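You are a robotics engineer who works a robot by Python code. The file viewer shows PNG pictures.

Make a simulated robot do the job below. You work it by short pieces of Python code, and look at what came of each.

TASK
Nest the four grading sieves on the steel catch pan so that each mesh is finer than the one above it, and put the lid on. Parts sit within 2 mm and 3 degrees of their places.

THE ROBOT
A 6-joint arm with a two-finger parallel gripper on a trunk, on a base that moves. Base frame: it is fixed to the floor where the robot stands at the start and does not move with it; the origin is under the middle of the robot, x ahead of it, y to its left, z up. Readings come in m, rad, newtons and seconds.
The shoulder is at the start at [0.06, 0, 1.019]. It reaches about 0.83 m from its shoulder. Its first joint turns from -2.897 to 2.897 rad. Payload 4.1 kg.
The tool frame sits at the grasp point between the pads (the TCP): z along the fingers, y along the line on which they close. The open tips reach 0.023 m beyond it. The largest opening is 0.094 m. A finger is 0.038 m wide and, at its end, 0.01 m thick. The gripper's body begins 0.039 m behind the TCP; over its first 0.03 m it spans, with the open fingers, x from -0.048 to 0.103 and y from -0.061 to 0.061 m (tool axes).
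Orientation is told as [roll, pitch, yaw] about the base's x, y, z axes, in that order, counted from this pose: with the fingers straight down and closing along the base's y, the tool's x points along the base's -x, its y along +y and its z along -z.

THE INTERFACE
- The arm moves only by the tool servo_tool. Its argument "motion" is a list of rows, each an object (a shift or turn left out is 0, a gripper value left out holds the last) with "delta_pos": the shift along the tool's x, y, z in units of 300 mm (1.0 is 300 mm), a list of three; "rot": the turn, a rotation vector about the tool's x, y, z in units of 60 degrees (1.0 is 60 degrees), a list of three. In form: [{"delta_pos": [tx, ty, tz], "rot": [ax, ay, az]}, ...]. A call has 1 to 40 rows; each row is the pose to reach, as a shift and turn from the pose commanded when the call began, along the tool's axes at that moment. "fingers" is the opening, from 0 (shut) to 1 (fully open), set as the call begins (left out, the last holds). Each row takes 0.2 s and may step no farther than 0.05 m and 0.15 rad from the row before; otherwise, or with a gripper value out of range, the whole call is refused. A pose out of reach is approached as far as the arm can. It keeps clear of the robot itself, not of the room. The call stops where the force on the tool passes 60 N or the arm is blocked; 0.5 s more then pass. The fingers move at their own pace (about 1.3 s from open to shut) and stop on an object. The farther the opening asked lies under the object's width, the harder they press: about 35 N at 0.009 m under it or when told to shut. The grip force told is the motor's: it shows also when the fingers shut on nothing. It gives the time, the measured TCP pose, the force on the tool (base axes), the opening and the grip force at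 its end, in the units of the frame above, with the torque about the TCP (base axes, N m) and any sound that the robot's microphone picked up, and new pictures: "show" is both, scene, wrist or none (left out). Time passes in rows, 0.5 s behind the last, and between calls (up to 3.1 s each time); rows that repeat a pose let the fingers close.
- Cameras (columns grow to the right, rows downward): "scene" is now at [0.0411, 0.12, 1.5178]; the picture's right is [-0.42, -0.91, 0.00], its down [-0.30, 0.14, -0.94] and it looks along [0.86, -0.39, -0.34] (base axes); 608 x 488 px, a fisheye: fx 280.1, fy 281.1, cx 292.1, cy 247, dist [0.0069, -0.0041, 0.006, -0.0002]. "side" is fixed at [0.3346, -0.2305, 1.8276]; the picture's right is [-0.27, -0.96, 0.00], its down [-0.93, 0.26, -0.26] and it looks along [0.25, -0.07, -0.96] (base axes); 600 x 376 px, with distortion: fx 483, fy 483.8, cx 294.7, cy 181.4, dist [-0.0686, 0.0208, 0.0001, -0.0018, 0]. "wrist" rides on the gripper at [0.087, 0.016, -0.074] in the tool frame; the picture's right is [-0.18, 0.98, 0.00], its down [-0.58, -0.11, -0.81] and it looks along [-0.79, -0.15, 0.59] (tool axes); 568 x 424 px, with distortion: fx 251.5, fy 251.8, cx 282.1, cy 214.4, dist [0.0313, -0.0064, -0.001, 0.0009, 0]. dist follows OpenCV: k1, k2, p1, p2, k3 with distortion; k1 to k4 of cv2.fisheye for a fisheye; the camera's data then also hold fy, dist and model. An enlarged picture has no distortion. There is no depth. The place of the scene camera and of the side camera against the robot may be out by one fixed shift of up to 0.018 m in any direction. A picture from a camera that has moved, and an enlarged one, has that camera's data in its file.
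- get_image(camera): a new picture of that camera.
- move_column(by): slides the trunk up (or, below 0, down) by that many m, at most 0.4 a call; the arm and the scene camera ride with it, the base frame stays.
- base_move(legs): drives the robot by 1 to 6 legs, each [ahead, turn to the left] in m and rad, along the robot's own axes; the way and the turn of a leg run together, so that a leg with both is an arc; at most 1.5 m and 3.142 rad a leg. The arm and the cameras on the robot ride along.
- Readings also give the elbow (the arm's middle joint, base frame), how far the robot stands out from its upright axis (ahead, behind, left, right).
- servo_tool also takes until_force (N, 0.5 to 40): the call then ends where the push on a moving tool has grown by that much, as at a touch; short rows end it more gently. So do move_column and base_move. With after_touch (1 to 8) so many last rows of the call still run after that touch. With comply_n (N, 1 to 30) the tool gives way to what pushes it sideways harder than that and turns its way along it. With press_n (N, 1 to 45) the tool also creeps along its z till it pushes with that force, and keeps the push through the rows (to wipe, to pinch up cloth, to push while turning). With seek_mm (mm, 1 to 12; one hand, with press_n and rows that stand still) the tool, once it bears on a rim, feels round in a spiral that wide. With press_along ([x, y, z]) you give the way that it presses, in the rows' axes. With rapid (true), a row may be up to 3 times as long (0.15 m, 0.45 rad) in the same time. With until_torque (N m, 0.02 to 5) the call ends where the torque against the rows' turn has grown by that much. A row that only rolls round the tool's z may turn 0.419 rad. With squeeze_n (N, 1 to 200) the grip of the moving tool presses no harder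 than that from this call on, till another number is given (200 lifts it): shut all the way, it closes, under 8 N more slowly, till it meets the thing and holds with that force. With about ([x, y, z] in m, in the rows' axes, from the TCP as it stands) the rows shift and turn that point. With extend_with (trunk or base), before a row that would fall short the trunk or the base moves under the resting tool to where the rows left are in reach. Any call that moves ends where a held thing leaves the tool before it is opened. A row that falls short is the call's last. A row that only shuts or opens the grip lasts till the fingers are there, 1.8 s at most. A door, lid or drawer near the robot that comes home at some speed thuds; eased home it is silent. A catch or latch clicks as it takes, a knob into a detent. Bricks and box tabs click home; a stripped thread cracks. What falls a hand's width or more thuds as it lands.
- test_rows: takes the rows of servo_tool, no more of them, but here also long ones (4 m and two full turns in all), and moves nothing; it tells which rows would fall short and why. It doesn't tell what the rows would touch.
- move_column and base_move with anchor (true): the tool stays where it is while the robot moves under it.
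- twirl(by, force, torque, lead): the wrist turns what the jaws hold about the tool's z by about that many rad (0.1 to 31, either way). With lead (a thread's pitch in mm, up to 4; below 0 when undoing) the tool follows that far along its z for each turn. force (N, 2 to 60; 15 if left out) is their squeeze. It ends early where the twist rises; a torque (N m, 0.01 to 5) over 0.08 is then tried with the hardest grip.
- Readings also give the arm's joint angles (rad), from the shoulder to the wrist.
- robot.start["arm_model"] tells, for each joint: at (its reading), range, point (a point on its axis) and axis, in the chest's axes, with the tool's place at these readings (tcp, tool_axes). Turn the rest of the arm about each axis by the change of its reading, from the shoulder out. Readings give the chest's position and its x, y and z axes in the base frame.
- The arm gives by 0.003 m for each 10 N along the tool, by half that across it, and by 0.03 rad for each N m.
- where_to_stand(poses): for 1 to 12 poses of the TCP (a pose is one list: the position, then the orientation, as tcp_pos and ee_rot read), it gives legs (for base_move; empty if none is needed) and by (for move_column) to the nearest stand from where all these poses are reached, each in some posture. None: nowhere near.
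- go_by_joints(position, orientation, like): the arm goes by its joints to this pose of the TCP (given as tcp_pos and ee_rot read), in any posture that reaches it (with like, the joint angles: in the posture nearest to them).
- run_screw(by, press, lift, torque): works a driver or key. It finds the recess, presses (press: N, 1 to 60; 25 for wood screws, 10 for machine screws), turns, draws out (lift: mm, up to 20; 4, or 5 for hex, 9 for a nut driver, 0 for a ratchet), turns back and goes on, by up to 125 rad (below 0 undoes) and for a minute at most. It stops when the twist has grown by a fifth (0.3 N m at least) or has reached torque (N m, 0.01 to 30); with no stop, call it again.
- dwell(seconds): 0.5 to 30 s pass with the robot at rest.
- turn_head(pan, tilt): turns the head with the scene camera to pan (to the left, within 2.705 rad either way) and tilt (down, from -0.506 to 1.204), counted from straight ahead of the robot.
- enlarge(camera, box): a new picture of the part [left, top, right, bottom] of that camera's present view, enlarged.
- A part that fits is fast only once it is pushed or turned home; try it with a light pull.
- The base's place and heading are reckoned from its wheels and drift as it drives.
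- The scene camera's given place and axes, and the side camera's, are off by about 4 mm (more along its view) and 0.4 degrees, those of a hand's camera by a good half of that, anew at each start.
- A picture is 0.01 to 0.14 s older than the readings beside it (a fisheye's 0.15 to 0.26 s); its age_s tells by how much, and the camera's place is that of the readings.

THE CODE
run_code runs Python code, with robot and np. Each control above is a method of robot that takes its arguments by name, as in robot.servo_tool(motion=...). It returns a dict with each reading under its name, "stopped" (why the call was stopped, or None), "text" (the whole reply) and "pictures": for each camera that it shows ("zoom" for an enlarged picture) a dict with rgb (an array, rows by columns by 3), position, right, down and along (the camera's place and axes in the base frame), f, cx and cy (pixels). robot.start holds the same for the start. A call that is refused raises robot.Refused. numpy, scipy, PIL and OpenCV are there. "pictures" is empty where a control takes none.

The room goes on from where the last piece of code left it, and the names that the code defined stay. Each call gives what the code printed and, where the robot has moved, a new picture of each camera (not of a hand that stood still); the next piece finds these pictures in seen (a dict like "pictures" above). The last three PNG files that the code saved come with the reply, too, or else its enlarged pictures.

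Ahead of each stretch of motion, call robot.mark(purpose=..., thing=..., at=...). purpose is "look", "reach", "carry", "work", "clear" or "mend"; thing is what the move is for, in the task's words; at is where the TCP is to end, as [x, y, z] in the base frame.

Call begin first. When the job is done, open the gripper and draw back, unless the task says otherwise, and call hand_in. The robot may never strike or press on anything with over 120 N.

Request:
begin()

```text
The code runs in /workdir/runs/start0.
t: 0.0
tcp_pos: [0.1393, -0.3638, 1.1386]
ee_rot: [0.0, 0.0, 0.0]
contact_force: [0.0, -0.5, 0.3]
moment: [-0.02, -0.01, -0.03]
grip_width: 0.0942
grip_force: 0.0
joint angles: [1.358, -0.009, 0.0, 1.731, 0.0, 1.419, -1.358]
elbow: [0.0681, -0.0326, 1.3359]
trunk travel left (down, up): [-0.449, 0.141]
robot x, y, heading: [0.003, 0.0041, 0.003]
stands out: [0.255, 0.255, 0.268, 0.425]
chest position: [0.0003, 0.0006, 1.0186]
chest axes: [[1.0, 0.0, 0.0], [0.0, 1.0, 0.0], [0.0, 0.0, 1.0]]
head pan, tilt: [-0.431, 0.342]
at 0 s; pictures: scene, wrist, side
```

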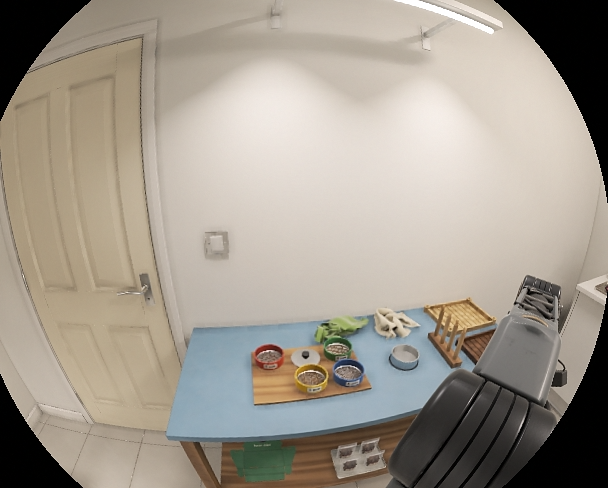

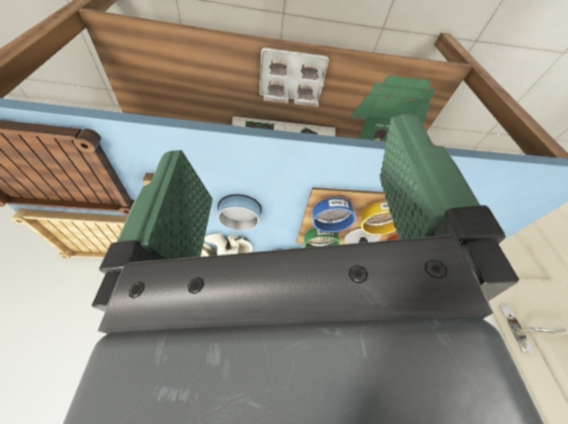

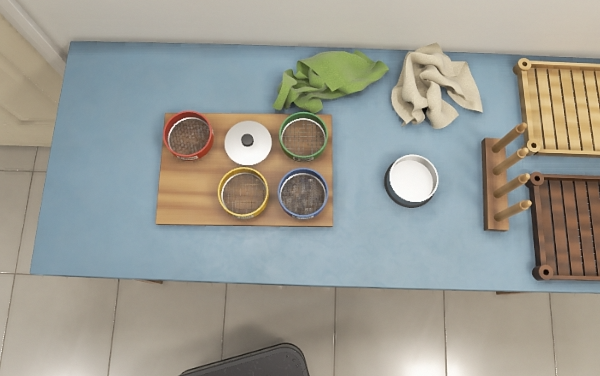

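```python
from PIL import Image
import json
print(robot.start.keys())
print(robot.start['arm_model'])
for k,v in robot.start['pictures'].items():
    print(k,{a:b for a,b in v.items() if a!='rgb'})
z1=robot.enlarge(camera='side',box=[150,100,350,235])
z2=robot.enlarge(camera='scene',box=[245,325,375,405])
z3=robot.enlarge(camera='side',box=[365,140,465,220])
for z in (z1,z2,z3):
    print(z['text']); print({a:b for a,b in z['pictures']['zoom'].items() if a!='rgb'}, z['pictures']['zoom']['rgb'].shape)
```

```text
dict_keys(['stopped', 'text', 't', 'tcp_pos', 'ee_rot', 'contact_force', 'moment', 'grip_width', 'grip_force', 'joint angles', 'elbow', 'trunk travel left (down, up)', 'robot x, y, heading', 'stands out', 'chest position', 'chest axes', 'head pan, tilt', 'pictures', 'arm_model'])
{'at': [1.35752, -0.00855, 0.0, 1.73189, 0.0, 1.41825, -1.35734], 'range': [[-2.86234, 2.86234], [-1.46608, 2.05949], [0.0, 0.0], [0.03491, 2.56563], [-2.86234, 2.86234], [-2.00713, 2.00713], [-3.00197, 3.00197]], 'point': [[0.06, 0.0, -0.1608], [0.06, 0.0, 0.0001], [0.0599, 0.0008, 0.0937], [0.0672, -0.0328, 0.3125], [0.0909, -0.1423, 0.332], [0.1388, -0.3635, 0.2972], [0.1388, -0.3635, 0.2272]], 'axis': [[0.0, 0.0, -1.0], [0.9773, 0.2118, 0.0], [0.0, 0.0, 0.0], [0.9773, 0.2118, 0.0], [0.2093, -0.966, -0.1519], [0.9773, 0.2118, -0.0001], [-0.0001, 0.0, -1.0]], 'slides': [False, False, False, False, False, False, False], 'tcp': [0.1388, -0.3636, 0.1202], 'tool_axes': [[-1.0, 0.0, 0.0001], [0.0, 1.0, 0.0], [-0.0001, 0.0, -1.0]]}
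scene {'position': array([0.0411, 0.12  , 1.5178]), 'right': array([-0.4171, -0.9089,  0.    ]), 'down': array([-0.3045,  0.1398, -0.9422]), 'along': array([ 0.8563, -0.393 , -0.3351]), 'f': 280.1, 'cx': 292.1, 'cy': 247.0, 'fy': 281.1, 'dist': array([ 0.0069, -0.0041,  0.006 , -0.0002]), 'model': 'fisheye', 'age_s': 0.195}
wrist {'position': array([ 0.0528, -0.3473,  1.2122]), 'right': array([ 1.828e-01,  9.831e-01, -7.000e-04]), 'down': array([ 0.5808, -0.1074,  0.807 ]), 'along': array([ 0.7933, -0.1479, -0.5906]), 'f': 251.5, 'cx': 282.1, 'cy': 214.4, 'fy': 251.8, 'dist': array([ 0.0313, -0.0064, -0.001 ,  0.0009,  0.    ]), 'model': 'radial', 'age_s': 0.017}
side {'position': array([ 0.3346, -0.2305,  1.8276]), 'right': array([-0.267 , -0.9637,  0.    ]), 'down': array([-0.9298,  0.2576, -0.2628]), 'along': array([ 0.2532, -0.0702, -0.9649]), 'f': 483.0, 'cx': 294.7, 'cy': 181.4, 'fy': 483.8, 'dist': array([-0.0686,  0.0208,  0.0001, -0.0018,  0.    ]), 'model': 'radial', 'age_s': 0.1}
2.78 times; it has an f, cx and cy of its own
{'position': array([ 0.3346, -0.2305,  1.8276]), 'right': array([-0.267 , -0.9637,  0.    ]), 'down': array([-0.9298,  0.2576, -0.2628]), 'along': array([ 0.2532, -0.0702, -0.9649]), 'f': 1341.4, 'cx': 424.9, 'cy': 227.1, 'age_s': 0.1} (377, 600, 3)
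4.08 times; it has an f, cx and cy of its own
{'position': array([0.0411, 0.12  , 1.5178]), 'right': array([-0.4171, -0.9089,  0.    ]), 'down': array([-0.3045,  0.1398, -0.9422]), 'along': array([ 0.8563, -0.393 , -0.3351]), 'f': 1141.9, 'cx': 217.0, 'cy': -230.1, 'age_s': 0.195} (608, 608, 3)
4.67 times; it has an f, cx and cy of its own
{'position': array([ 0.3346, -0.2305,  1.8276]), 'right': array([-0.267 , -0.9637,  0.    ]), 'down': array([-0.9298,  0.2576, -0.2628]), 'along': array([ 0.2532, -0.0702, -0.9649]), 'f': 2256.5, 'cx': -266.8, 'cy': 194.8, 'age_s': 0.1} (377, 600, 3)
at 0 s; pictures: 002_zoom.png, 003_zoom.png, 004_zoom.png
```

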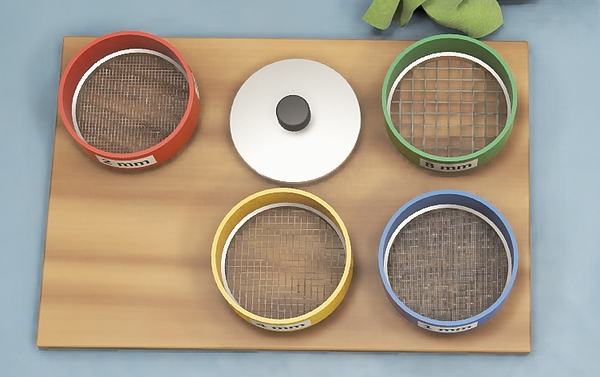

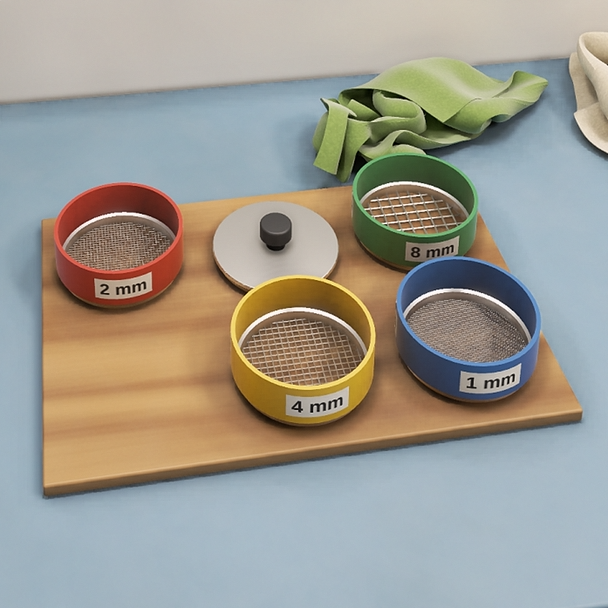

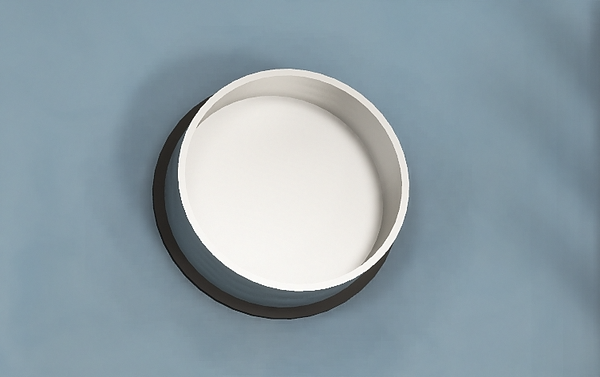

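```python
import cv2
Z={}
def zoom(cam,box):
    return robot.enlarge(camera=cam,box=box)['pictures']['zoom']
sb={'red':(189,136),'lid':(248,143),'green':(303,137),'yellow':(243,194),'blue':(303,194),'pan':(412,181)}
cb={'red':(269,357),'lid':(305,357),'green':(338,349),'yellow':(311,378),'blue':(349,373),'pan':(404,357)}
for k,(u,v) in sb.items():
    Z['side',k]=zoom('side',[u-50,v-32,u+50,v+32])
for k,(u,v) in cb.items():
    Z['scene',k]=zoom('scene',[u-25,v-25,u+25,v+25])
ks=list(sb)
for c in ('side','scene'):
    ims=[Z[c,k]['rgb'] for k in ks]
    print([i.shape for i in ims],[Z[c,k]['f'] for k in ks])
    Image.fromarray(np.vstack([np.hstack(ims[:3]),np.hstack(ims[3:])])).save(f'{c}_all.png')
```

```text
[(377, 600, 3), (377, 600, 3), (377, 600, 3), (377, 600, 3), (377, 600, 3), (377, 600, 3)] [2819.8, 2838.8, 2838.8, 2838.8, 2842.5, 2819.8]
[(608, 608, 3), (608, 608, 3), (608, 608, 3), (608, 608, 3), (608, 608, 3), (608, 608, 3)] [2268.1, 2268.1, 2268.1, 2268.1, 2268.1, 2268.1]
at 0 s; pictures: side_all.png, scene_all.png
```

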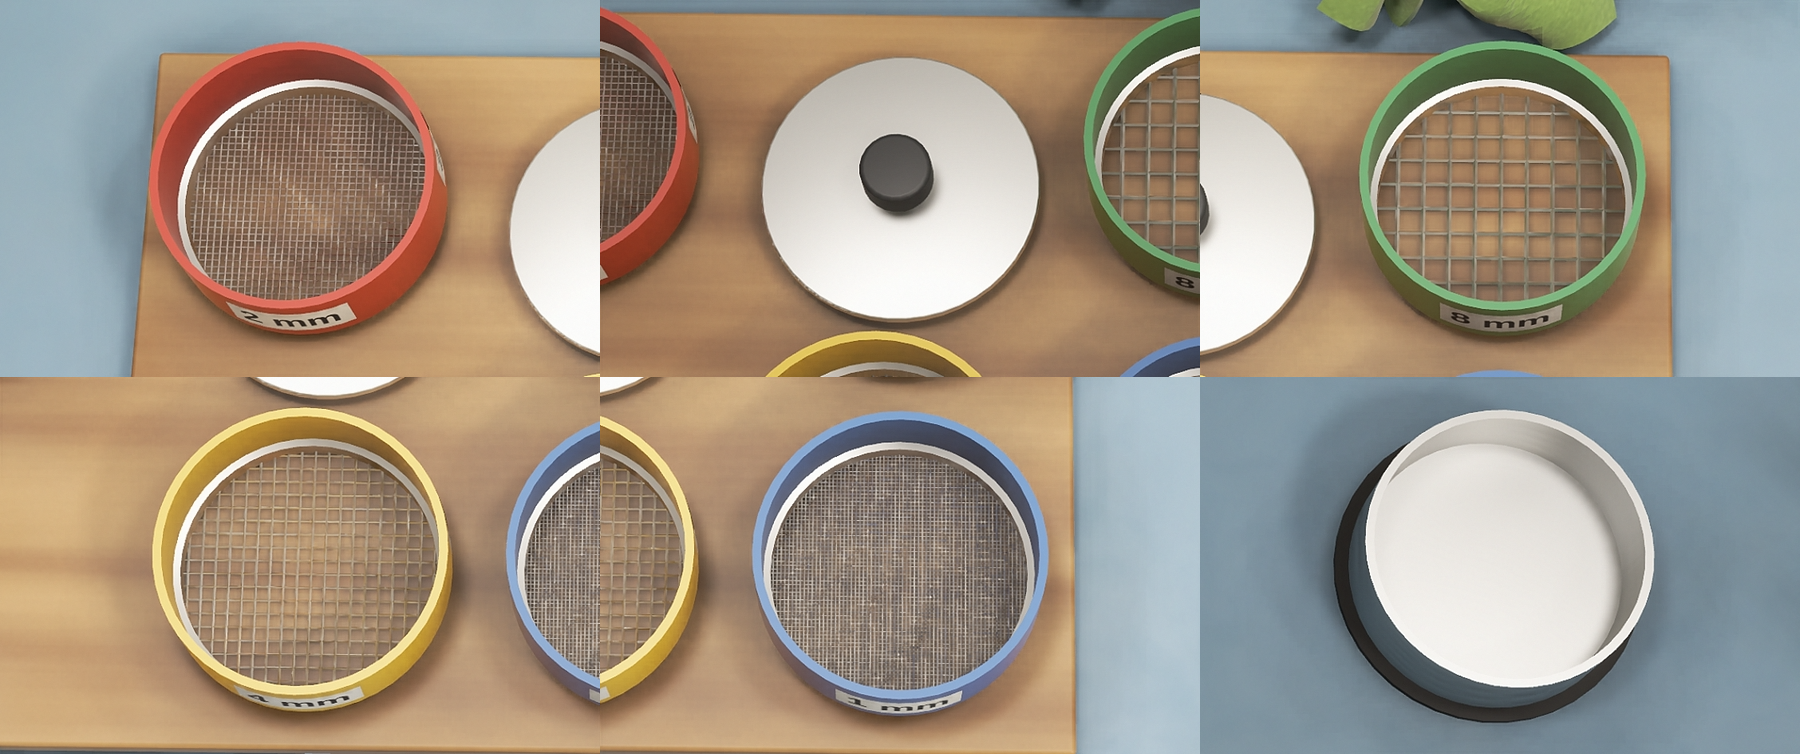

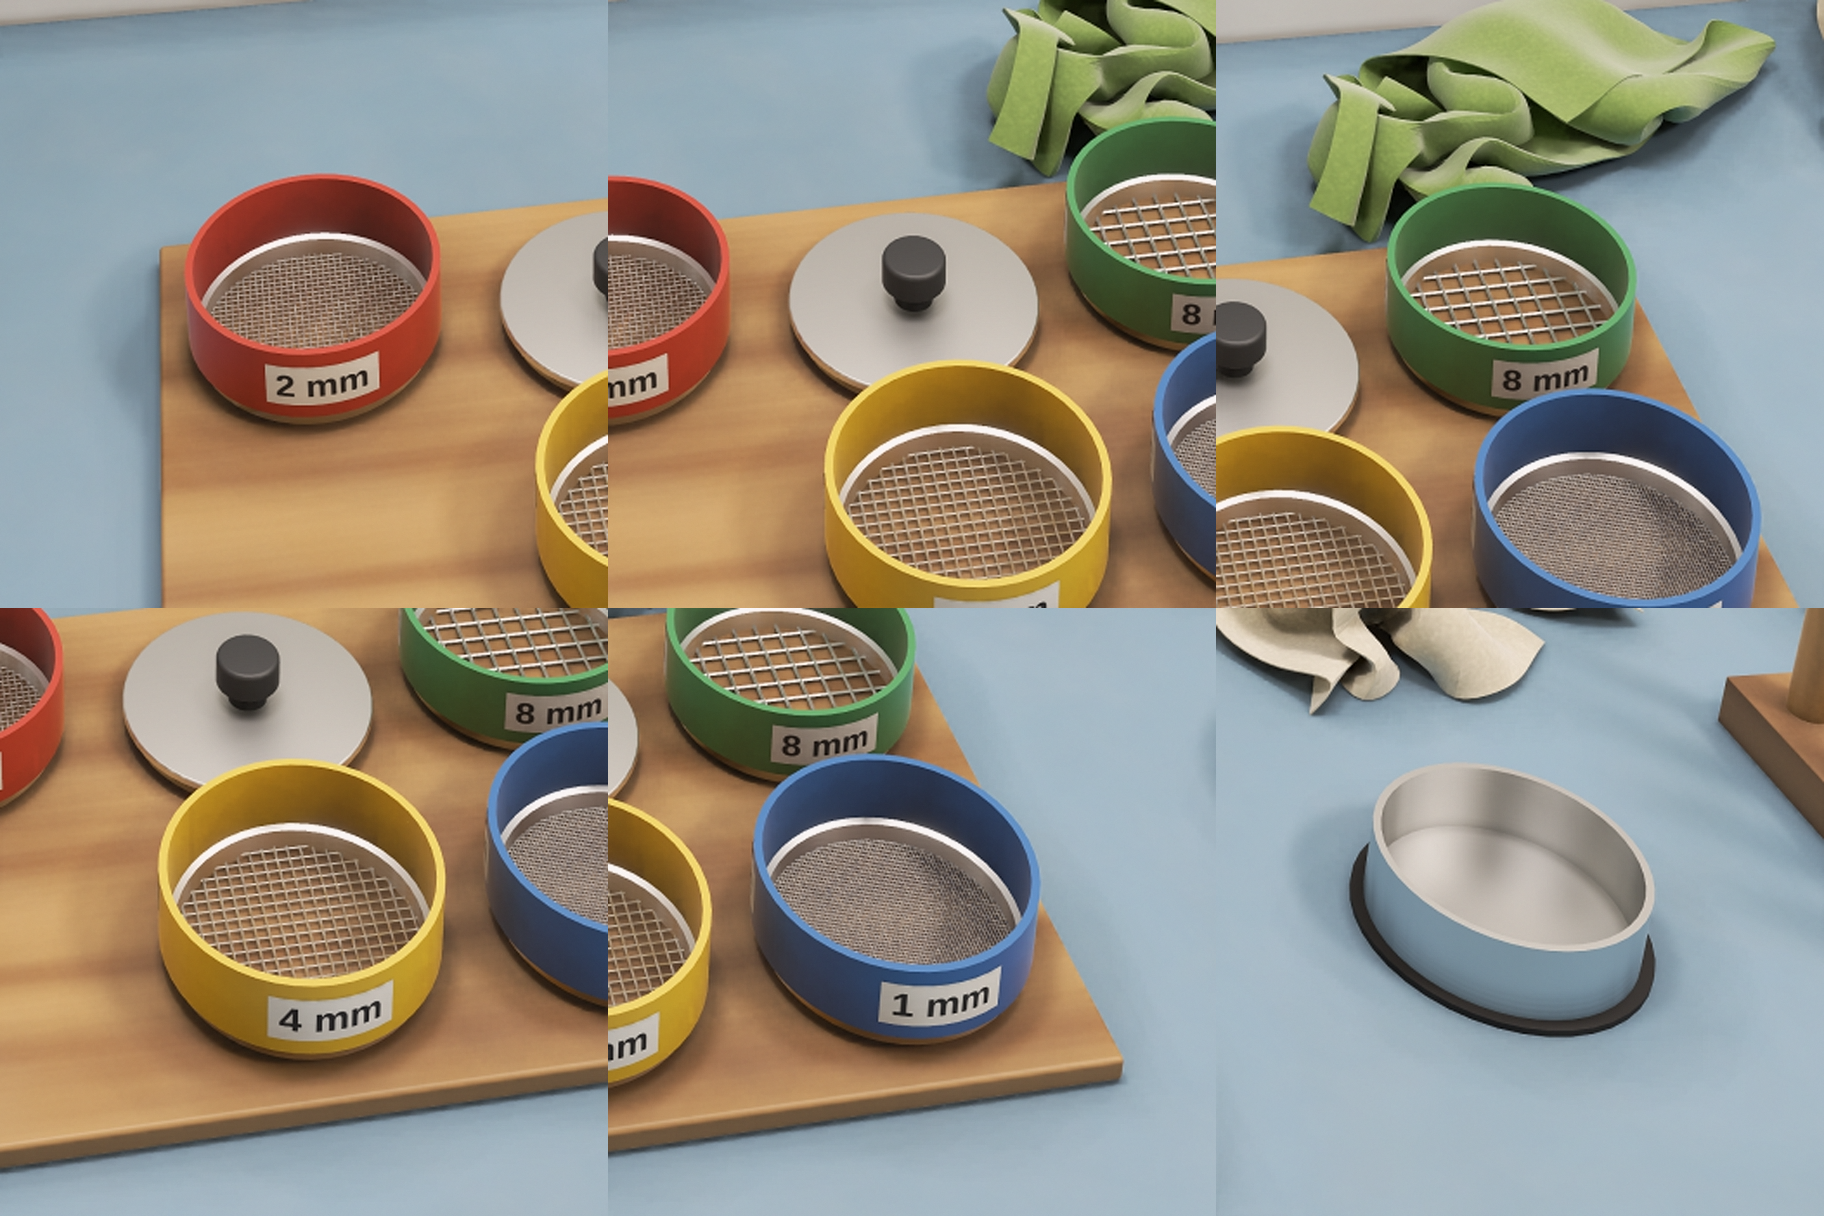

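```python
from scipy.optimize import least_squares
from scipy.ndimage import map_coordinates, gaussian_filter
from scipy.spatial.transform import Rotation as Ro
def Rc(c): return np.array([c['right'],c['down'],c['along']])
def proj(c,P):
    P=np.atleast_2d(P); q=(P-c['position'])@Rc(c).T
    x=q[:,:2]/q[:,2:3]
    if 'dist' in c:
        d=c['dist']
        if c.get('model')=='fisheye':
            r=np.linalg.norm(x,axis=1); th=np.arctan(r); td=th*(1+d[0]*th**2+d[1]*th**4+d[2]*th**6+d[3]*th**8); x=x*(td/r)[:,None]
        else:
            r2=(x**2).sum(1); k=1+d[0]*r2+d[1]*r2**2+d[4]*r2**3
            x=np.c_[x[:,0]*k+2*d[2]*x[:,0]*x[:,1]+d[3]*(r2+2*x[:,0]**2), x[:,1]*k+d[2]*(r2+2*x[:,1]**2)+2*d[3]*x[:,0]*x[:,1]]
    return x*[c['f'],c.get('fy',c['f'])]+[c['cx'],c['cy']]
def ray(c,uv):
    uv=np.atleast_2d(np.array(uv,float))
    K=np.array([[c['f'],0,c['cx']],[0,c.get('fy',c['f']),c['cy']],[0,0,1]])
    if 'dist' in c:
        if c.get('model')=='fisheye': x=cv2.fisheye.undistortPoints(uv[:,None],K,np.array(c['dist']))[:,0]
        else: x=cv2.undistortPoints(uv[:,None],K,np.array(c['dist']))[:,0]
    else: x=(uv-[c['cx'],c['cy']])/c['f']
    d=np.c_[x,np.ones(len(x))]@Rc(c); return d/np.linalg.norm(d,axis=1)[:,None]
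def onz(c,uv,z):
    d=ray(c,uv); return c['position']+d*((z-c['position'][2])/d[:,2])[:,None]
def tri(obs):
    A=np.zeros((3,3));b=np.zeros(3)
    for c,uv in obs:
        d=ray(c,uv)[0];M=np.eye(3)-np.outer(d,d);A+=M;b+=M@c['position']
    p=np.linalg.solve(A,b)
    return p,[np.linalg.norm(np.cross(p-c['position'],ray(c,uv)[0])) for c,uv in obs]
def circ(p,r,n=180):
    a=np.linspace(0,2*np.pi,n,endpoint=False); return np.c_[p[0]+r*np.cos(a),p[1]+r*np.sin(a),np.full(n,p[2])]
bb={('side','red'):(149,435,42,308),('side','lid'):(162,439,57,318),('side','green'):(159,446,41,310),('side','yellow'):(153,448,31,318),('side','blue'):(152,449,34,321),('side','pan'):(166,454,33,310),
('scene','red'):(185,440,173,355),('scene','lid'):(181,430,213,392),('scene','green'):(170,421,183,350),('scene','yellow'):(159,445,151,378),('scene','blue'):(146,432,146,364),('scene','pan'):(157,439,155,343)}
np.set_printoptions(precision=4,suppress=True)
est={}
for k in ks:
    def res(x):
        o=[]
        for c in ('side','scene'):
            u=proj(Z[c,k],circ(x[:3],x[3])); o+=list(np.array([u[:,0].min(),u[:,0].max(),u[:,1].min(),u[:,1].max()])-bb[c,k])
        return o
    s=least_squares(res,[0.6,-0.2,0.85,0.05]); est[k]=s.x; print(k,s.x,np.round(s.fun,1))
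a=z1['pictures']['zoom'];b=z2['pictures']['zoom']
for n,u,v in [('board FL',(37,346),(43,488)),('board FR',(530,352),(582,408)),('board BL',(63,37),(42,220))]:
    print(n,tri([(a,u),(b,v)]))
print('knob',tri([(Z['side','lid'],(296,166)),(Z['scene','lid'],(306,257))]))
S=robot.start['pictures']
for n,u,v in [('table FL',(31,273),(166,434)),('table BL',(70,41),(193,328))]:
    print(n,tri([(S['side'],u),(S['scene'],v)]))
```

```text
red [ 0.745  -0.1123  0.8721  0.0512] [  9.4   7.8   3.6   4.3 -10.8  -9.2  -3.9  -4.3]
lid [ 0.7006 -0.2305  0.8453  0.0507] [ 8.1  7.8  4.   4.3 -9.1 -9.7 -3.7 -2.6]
green [ 0.6765 -0.3471  0.8735  0.0513] [ 7.3  7.   3.8  4.3 -8.4 -9.4 -3.4 -1.6]
yellow [ 0.5905 -0.1953  0.8737  0.051 ] [ 8.6  8.5  5.1  4.2 -9.8 -9.  -3.4 -2.5]
blue [ 0.5566 -0.3127  0.8741  0.0511] [ 8.5  7.5  4.6  5.  -9.4 -8.8 -2.6 -1.8]
pan [ 0.5262 -0.5439  0.8639  0.051 ] [ 7.   7.3  4.9  5.1 -8.3 -9.2 -1.8 -0.4]
board FL (array([ 0.5819, -0.0006,  0.8328]), [np.float64(0.003545721675533865), np.float64(0.003545721675533806)])
board FR (array([ 0.4777, -0.3538,  0.8409]), [np.float64(0.0029202385116021017), np.float64(0.002920238511602014)])
board BL (array([ 0.8216, -0.0697,  0.8325]), [np.float64(0.004479077083261833), np.float64(0.00447907708326169)])
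knob (array([ 0.7003, -0.231 ,  0.8661]), [np.float64(0.0034773403234014837), np.float64(0.0034773403234014243)])
table FL (array([0.5522, 0.2747, 0.8261]), [np.float64(0.002900257732158066), np.float64(0.0029002577321581087)])
table BL (array([1.0774, 0.1184, 0.8157]), [np.float64(0.0043373542197863105), np.float64(0.004337354219786612)])
at 0 s; pictures: none, as the robot has not moved
```

```python
YAW=-0.27
nv=np.array([np.cos(YAW),np.sin(YAW),0]); tv=np.array([-np.sin(YAW),np.cos(YAW),0])
poses=[]
for k in ('blue','red','yellow','green'):
    p=est[k][:3]-0.049*tv; poses.append(list(p)+[0,0,YAW])
p=est['pan'][:3]-0.049*tv
poses+= [list(p+[0,0,0.03])+[0,0,YAW], list(p+[0.01,-0.02,0.2])+[0,0,YAW], list(est['lid'][:3]+[0,0,0.03])+[0,0,YAW], list(est['pan'][:3]+[0,0,0.24])+[0,0,YAW]]
r=robot.where_to_stand(poses=[[float(x) for x in q] for q in poses]); print(r['text'])
for uv in [(135,281),(163,282),(497,293),(520,293)]:
    P=onz(S['side'],uv,0)[0]; print('foot',P,P@nv,P@tv)
for uv in [(31,273),(300,284),(590,292)]:
    P=onz(S['side'],uv,0.825)[0]; print('edge',P,P@nv,P@tv)
a=zoom('side',[150,260,400,376]); b=zoom('scene',[410,290,500,380]); c=zoom('side',[460,110,600,240])
```

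```text
legs: [[0.0, -0.983], [0.2704, 0.0], [0.0, 0.983]]
by: 0.1
foot [0.6019 0.3154 0.    ] 0.49592633203414627 0.46450301901754554
foot [0.5707 0.2141 0.    ] 0.49296734897153727 0.3585642667740317
foot [ 0.1945 -0.9794  0.    ] 0.4486716323149249 -0.8920254339309333
foot [ 0.1697 -1.0645  0.    ] 0.44749433169155756 -0.980648272283993
edge [0.5539 0.2783 0.825 ] 0.4596600754578435 0.415932463865965
edge [ 0.3861 -0.2561  0.825 ] 0.4404456326006378 -0.14385567175109729
edge [ 0.2037 -0.8332  0.825 ] 0.4185867759543356 -0.7486279628184885
at 0 s; pictures: scene, wrist, side, 018_zoom.png, 019_zoom.png, 020_zoom.png
```

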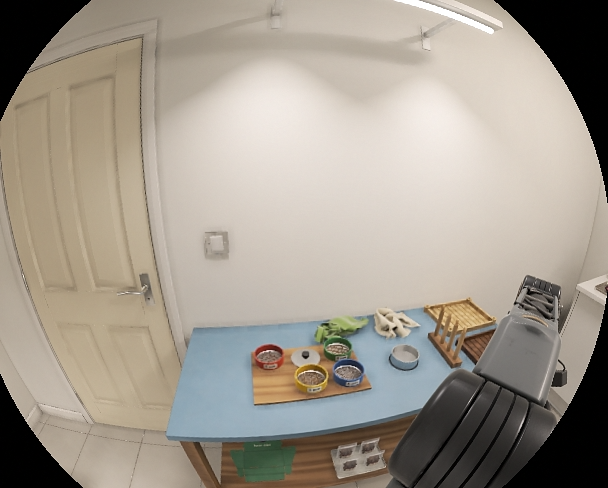

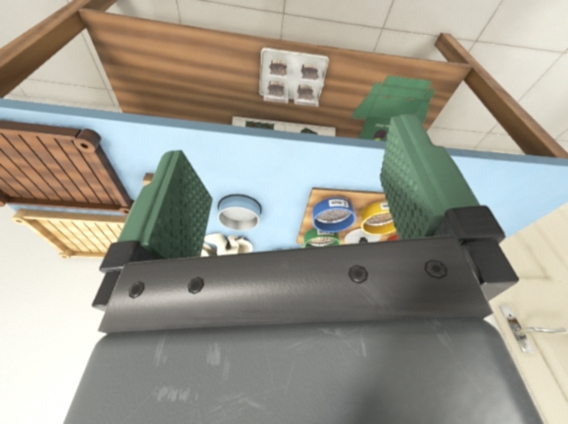

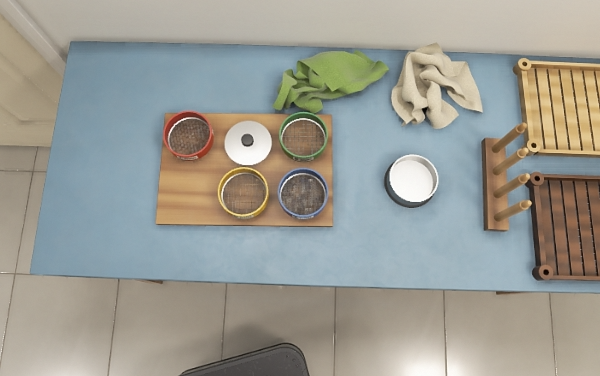

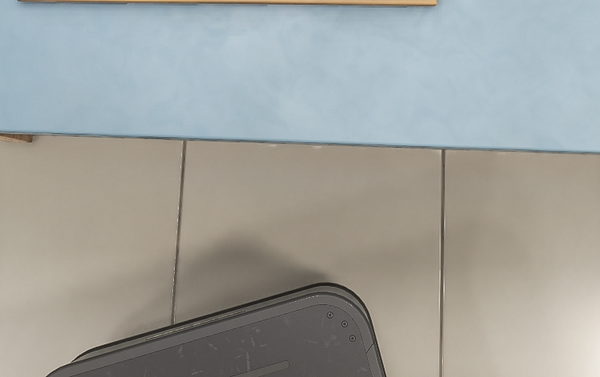

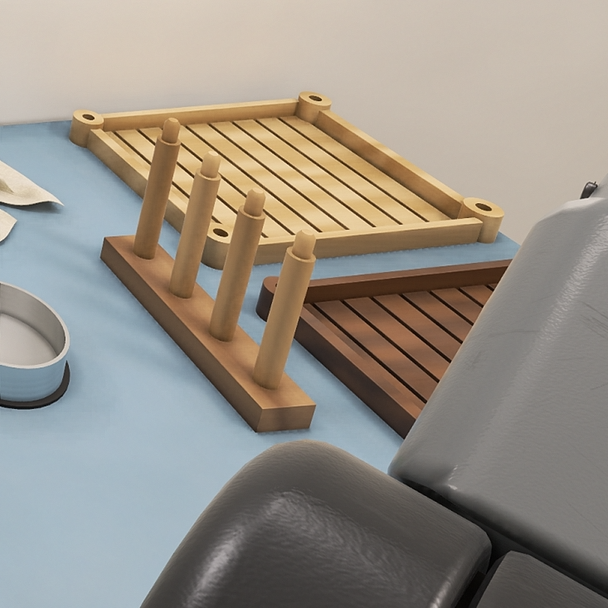

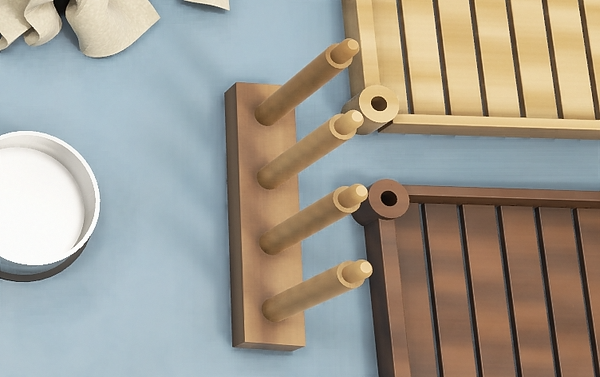

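```python
robot.mark(purpose='reach',thing='1 mm grading sieve (blue)',at=[0.159,-0.493,1.139])
r=robot.base_move(legs=[[0.03,-1.0],[0.15,0.68]]); print(r['text']); last=r
```

```text
t: 4.8
tcp_pos: [0.1654, -0.49, 1.1384]
ee_rot: [0.0, 0.0, -0.309]
contact_force: [0.2, -0.7, -0.8]
moment: [-0.01, -0.02, 0.0]
grip_width: 0.0942
grip_force: 0.0
joint angles: [1.358, -0.009, 0.0, 1.733, 0.0, 1.417, -1.358]
elbow: [0.1986, -0.1553, 1.3332]
trunk travel left (down, up): [-0.449, 0.141]
robot x, y, heading: [0.1466, -0.1009, -0.308]
stands out: [0.262, 0.264, 0.268, 0.425]
chest position: [0.1444, -0.1016, 1.0186]
chest axes: [[0.9529, -0.3033, 0.0004], [0.3033, 0.9529, 0.0], [-0.0004, 0.0001, 1.0]]
head pan, tilt: [-0.431, 0.342]
at 5 s; pictures: scene, wrist, side
```

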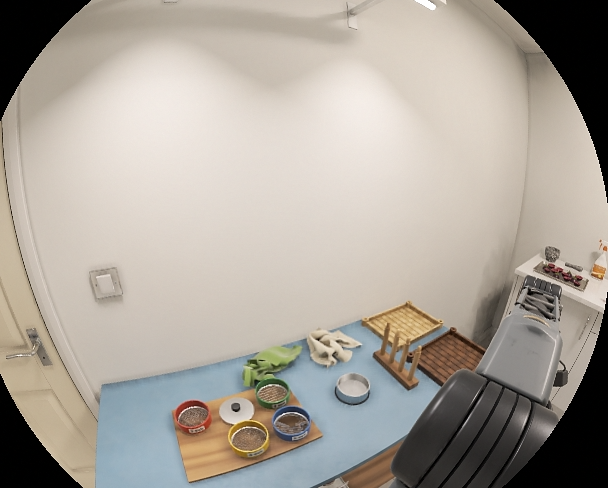

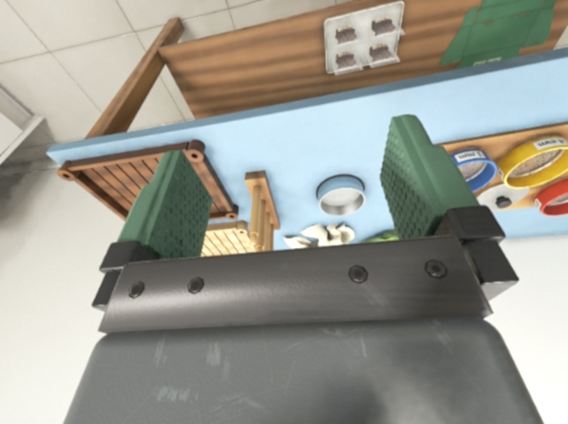

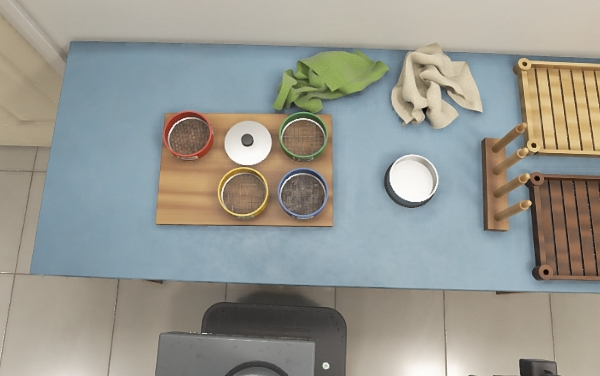

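```python
YAW=-0.309
nv=np.array([np.cos(YAW),np.sin(YAW),0]); tv=np.array([-np.sin(YAW),np.cos(YAW),0]); up=np.array([0,0,1.])
R0=np.diag([-1.,1,-1])
def Rt(e): return Ro.from_euler('xyz',e).as_matrix()@R0
def zoom_at(cam,p,r,c=None,pad=1.25):
    c=c or robot.get_image(camera=cam)['pictures'][cam]
    u=proj(c,np.vstack([circ(p,r*pad),circ(np.array(p)-[0,0,0.035],r*pad)])); H,W=c['rgb'].shape[:2]
    box=[int(max(0,u[:,0].min())),int(max(0,u[:,1].min())),int(min(W,u[:,0].max())),int(min(H,u[:,1].max()))]
    return zoom(cam,box)
def overlay(c,circs,scale=1):
    im=cv2.resize(np.ascontiguousarray(c['rgb']),None,fx=scale,fy=scale,interpolation=cv2.INTER_CUBIC)
    for p,r in circs:
        for u in proj(c,circ(p,r,72)):
            if np.all(np.abs(u)<5000): cv2.circle(im,tuple(int(round((x+.5)*scale-.5)) for x in u),1,(255,0,255),-1)
    return im
for k in ('pan','blue','yellow'):
    Z['w1',k]=zoom_at('wrist',est[k][:3],0.051,seen['wrist'],1.5)
for k in ks: Z['scene2',k]=zoom_at('scene',est[k][:3],0.051,seen['scene'])
Image.fromarray(np.hstack([overlay(Z['w1',k],[(est[k][:3],0.051)]) for k in ('pan','blue','yellow')])).save('a.png')
ims=[overlay(Z['scene2',k],[(est[k][:3],0.051)]) for k in ks]
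Image.fromarray(np.vstack([np.hstack(ims[:3]),np.hstack(ims[3:])])).save('b.png')
def rows_for(pts,start=None,rots=None):
    p0=np.array(last['tcp_pos']) if start is None else start; R=Rt(last['ee_rot'])
    o=[]
    for i,p in enumerate(pts):
        d={'delta_pos':[float(x) for x in R.T@(np.array(p)-p0)/0.3]}
        if rots is not None: d['rot']=[float(x) for x in R.T@np.array(rots[i])/np.radians(60)]
        o.append(d)
    return o
def smooth_path(way,step=0.04,rad=0.04,acc=0.014):
    way=[np.array(w,float) for w in way]; P=[way[0]]
    for i in range(1,len(way)-1):
        a,b,c=way[i-1:i+2]; la=np.linalg.norm(b-a); lc=np.linalg.norm(c-b)
        rr=rad[i-1] if np.ndim(rad) else rad
        s=b+(a-b)/la*min(rr,la*(1 if i==1 else .5)); e=b+(c-b)/lc*min(rr,lc*(1 if i==len(way)-2 else .5))
        for t in np.linspace(0,1,20): P.append((1-t)**2*s+2*t*(1-t)*b+t*t*e)
    P.append(way[-1]); P=np.array(P); s=np.r_[0,np.cumsum(np.linalg.norm(np.diff(P,axis=0),axis=1)+1e-12)]
    n=1
    while True:
        v=np.array([min(step,acc*(i+.6),acc*(n-i-.4)) for i in range(n)])
        if v.sum()>=s[-1]: break
        n+=1
    q=np.cumsum(v)/v.sum()*s[-1]
    return np.c_[[np.interp(q,s,P[:,j]) for j in range(3)]].T
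tg=est['blue'][:3]-0.0495*tv+0.08*up
pts=smooth_path([last['tcp_pos'],tg+0.08*up,tg],rad=0.08)
print(len(pts),robot.test_rows(motion=rows_for(pts))['text'])
print(robot.test_rows(motion=rows_for([tg,est['red'][:3]-0.0495*tv,est['red'][:3]-0.0495*tv+0.1*up,est['pan'][:3]-0.0495*tv+0.17*up,est['pan'][:3]+0.24*up]))['text'])
```

```text
15 every row is in reach
every row is in reach
at 5 s; pictures: scene, wrist, side, a.png, b.png
```

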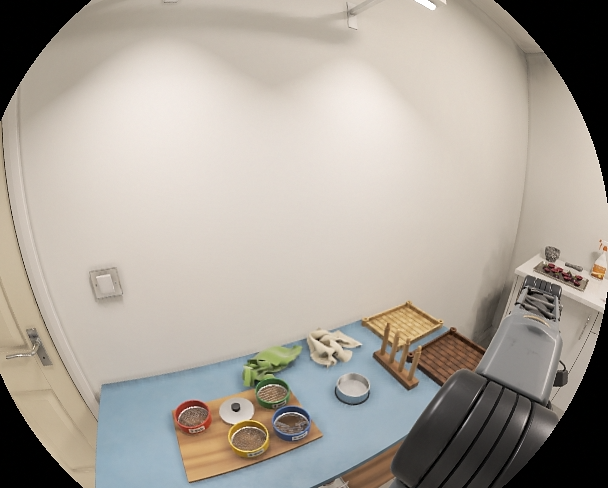

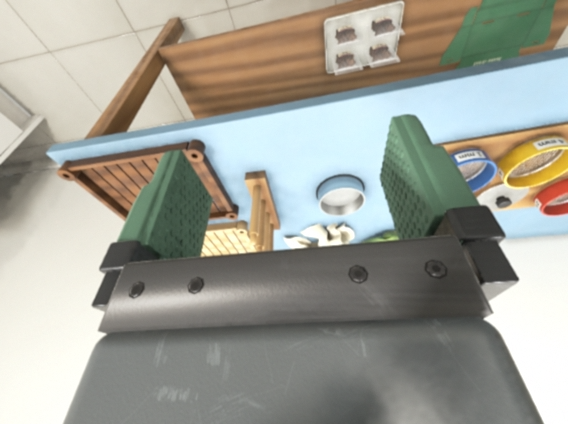

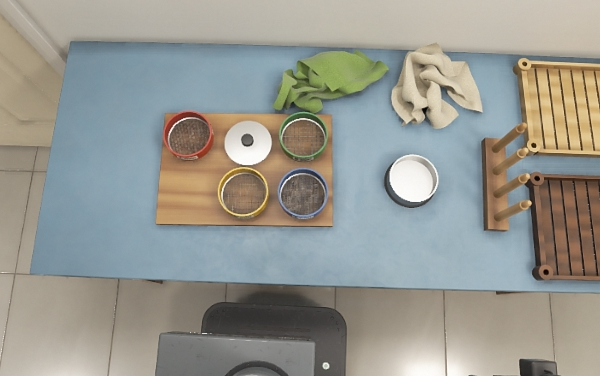

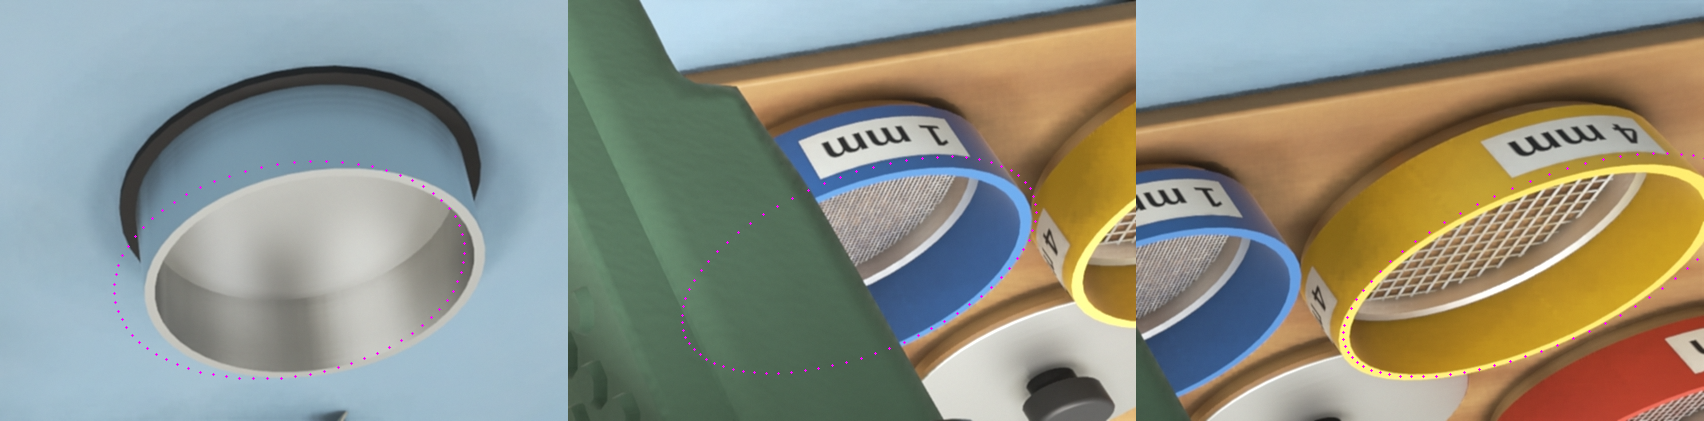

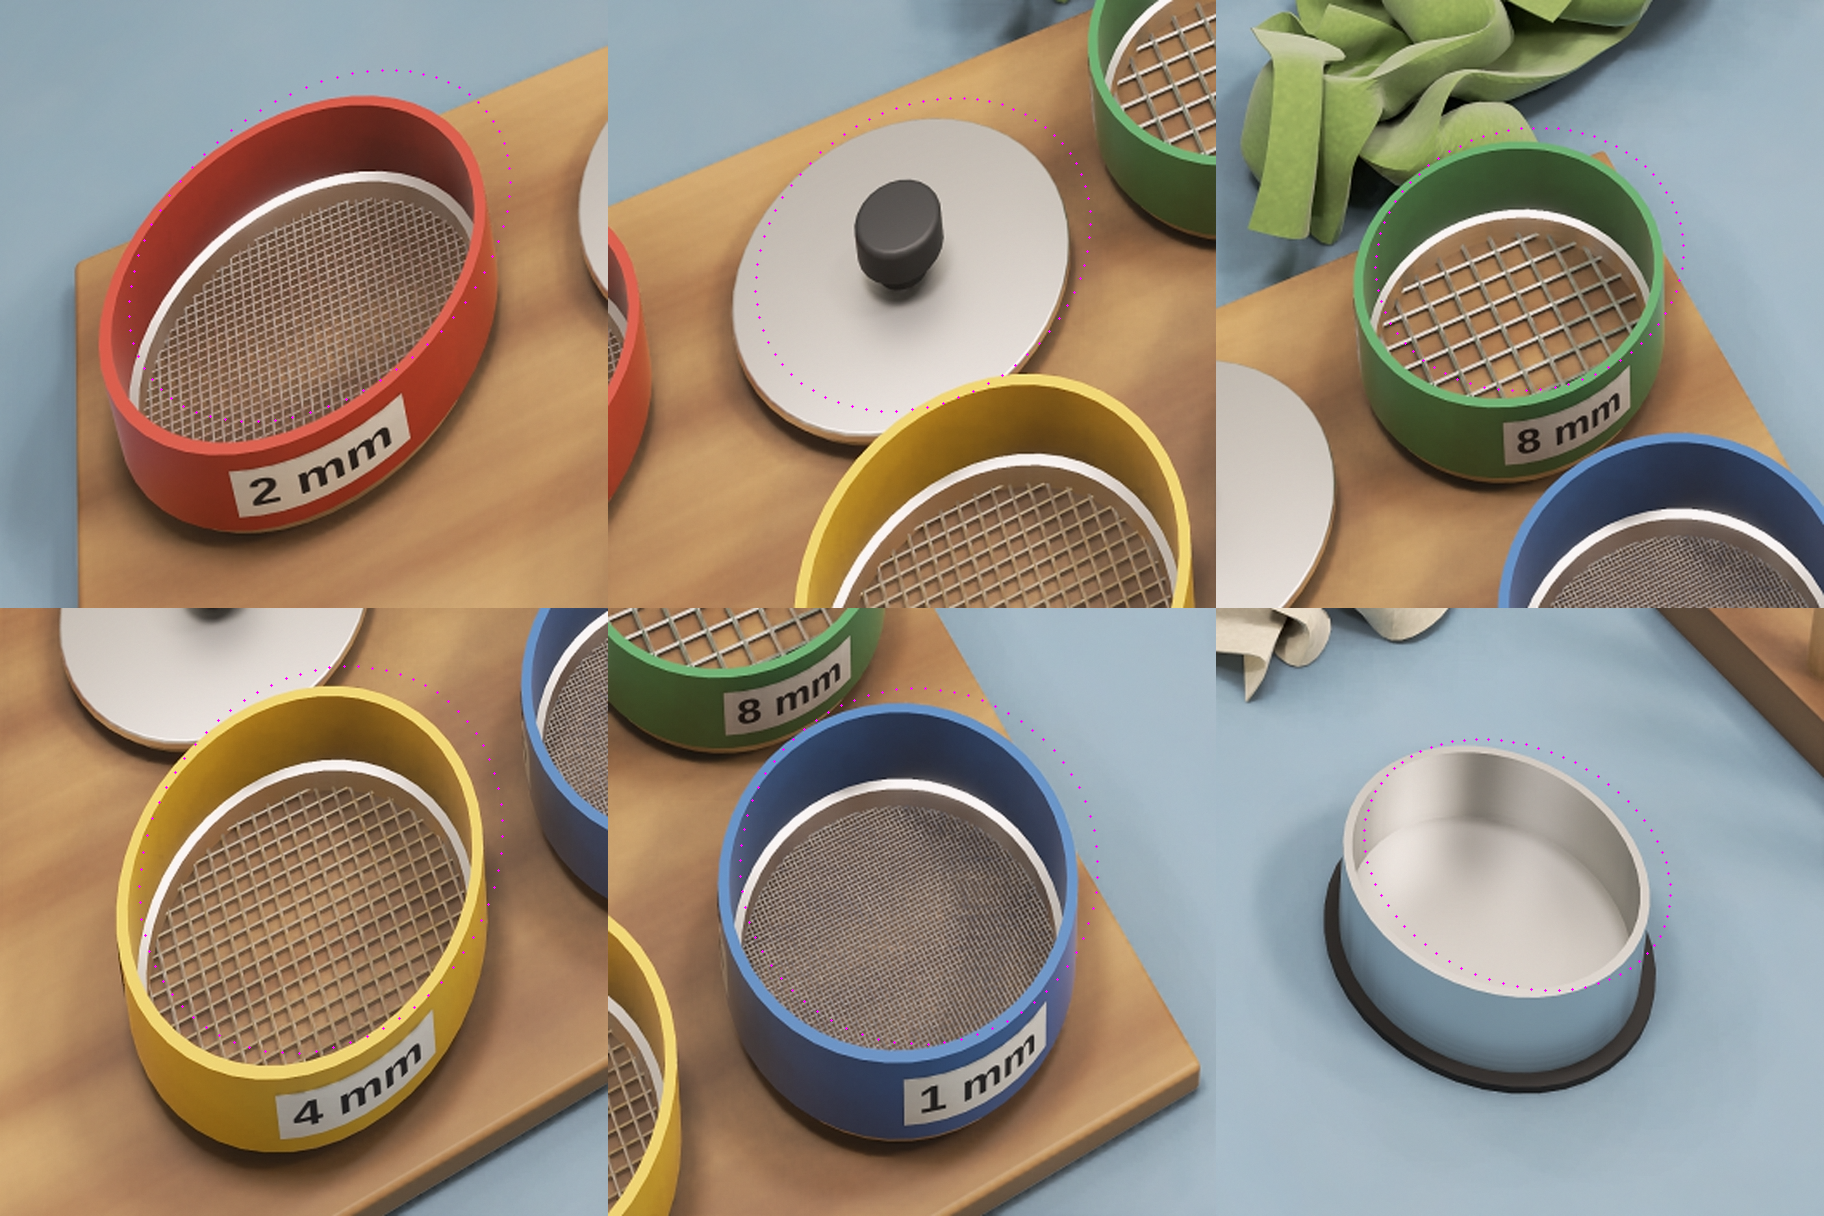

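```python
tg=est['blue'][:3]-0.048*tv+0.08*up+[-0.003,0.004,0]
robot.mark(purpose='reach',thing='1 mm grading sieve (blue)',at=[float(x) for x in tg])
pts=smooth_path([last['tcp_pos'],tg+0.08*up,tg],rad=0.08)
r=robot.servo_tool(motion=rows_for(pts),fingers=0.3); last=r; cmd=tg.copy(); print(tg,r['text'])
```

```text
[ 0.539  -0.3544  0.9541] t: 8.3
tcp_pos: [0.5387, -0.3534, 0.9542]
ee_rot: [0.0, -0.002, -0.309]
contact_force: [0.6, -0.5, 0.2]
moment: [-0.01, 0.01, 0.01]
grip_width: 0.0282
grip_force: 0.2
joint angles: [0.298, 0.283, 0.0, 1.946, 0.0, 0.913, -0.297]
elbow: [0.3011, -0.1889, 1.3107]
joints allow a turn about the tool's z of: [3.316, -2.618]
trunk travel left (down, up): [-0.449, 0.141]
robot x, y, heading: [0.1464, -0.1008, -0.306]
stands out: [0.504, 0.264, 0.268, 0.268]
chest position: [0.1446, -0.1015, 1.0186]
chest axes: [[0.9532, -0.3025, 0.0], [0.3025, 0.9532, 0.0], [0.0, 0.0001, 1.0]]
head pan, tilt: [-0.431, 0.342]
at 8 s; pictures: scene, wrist, side
```

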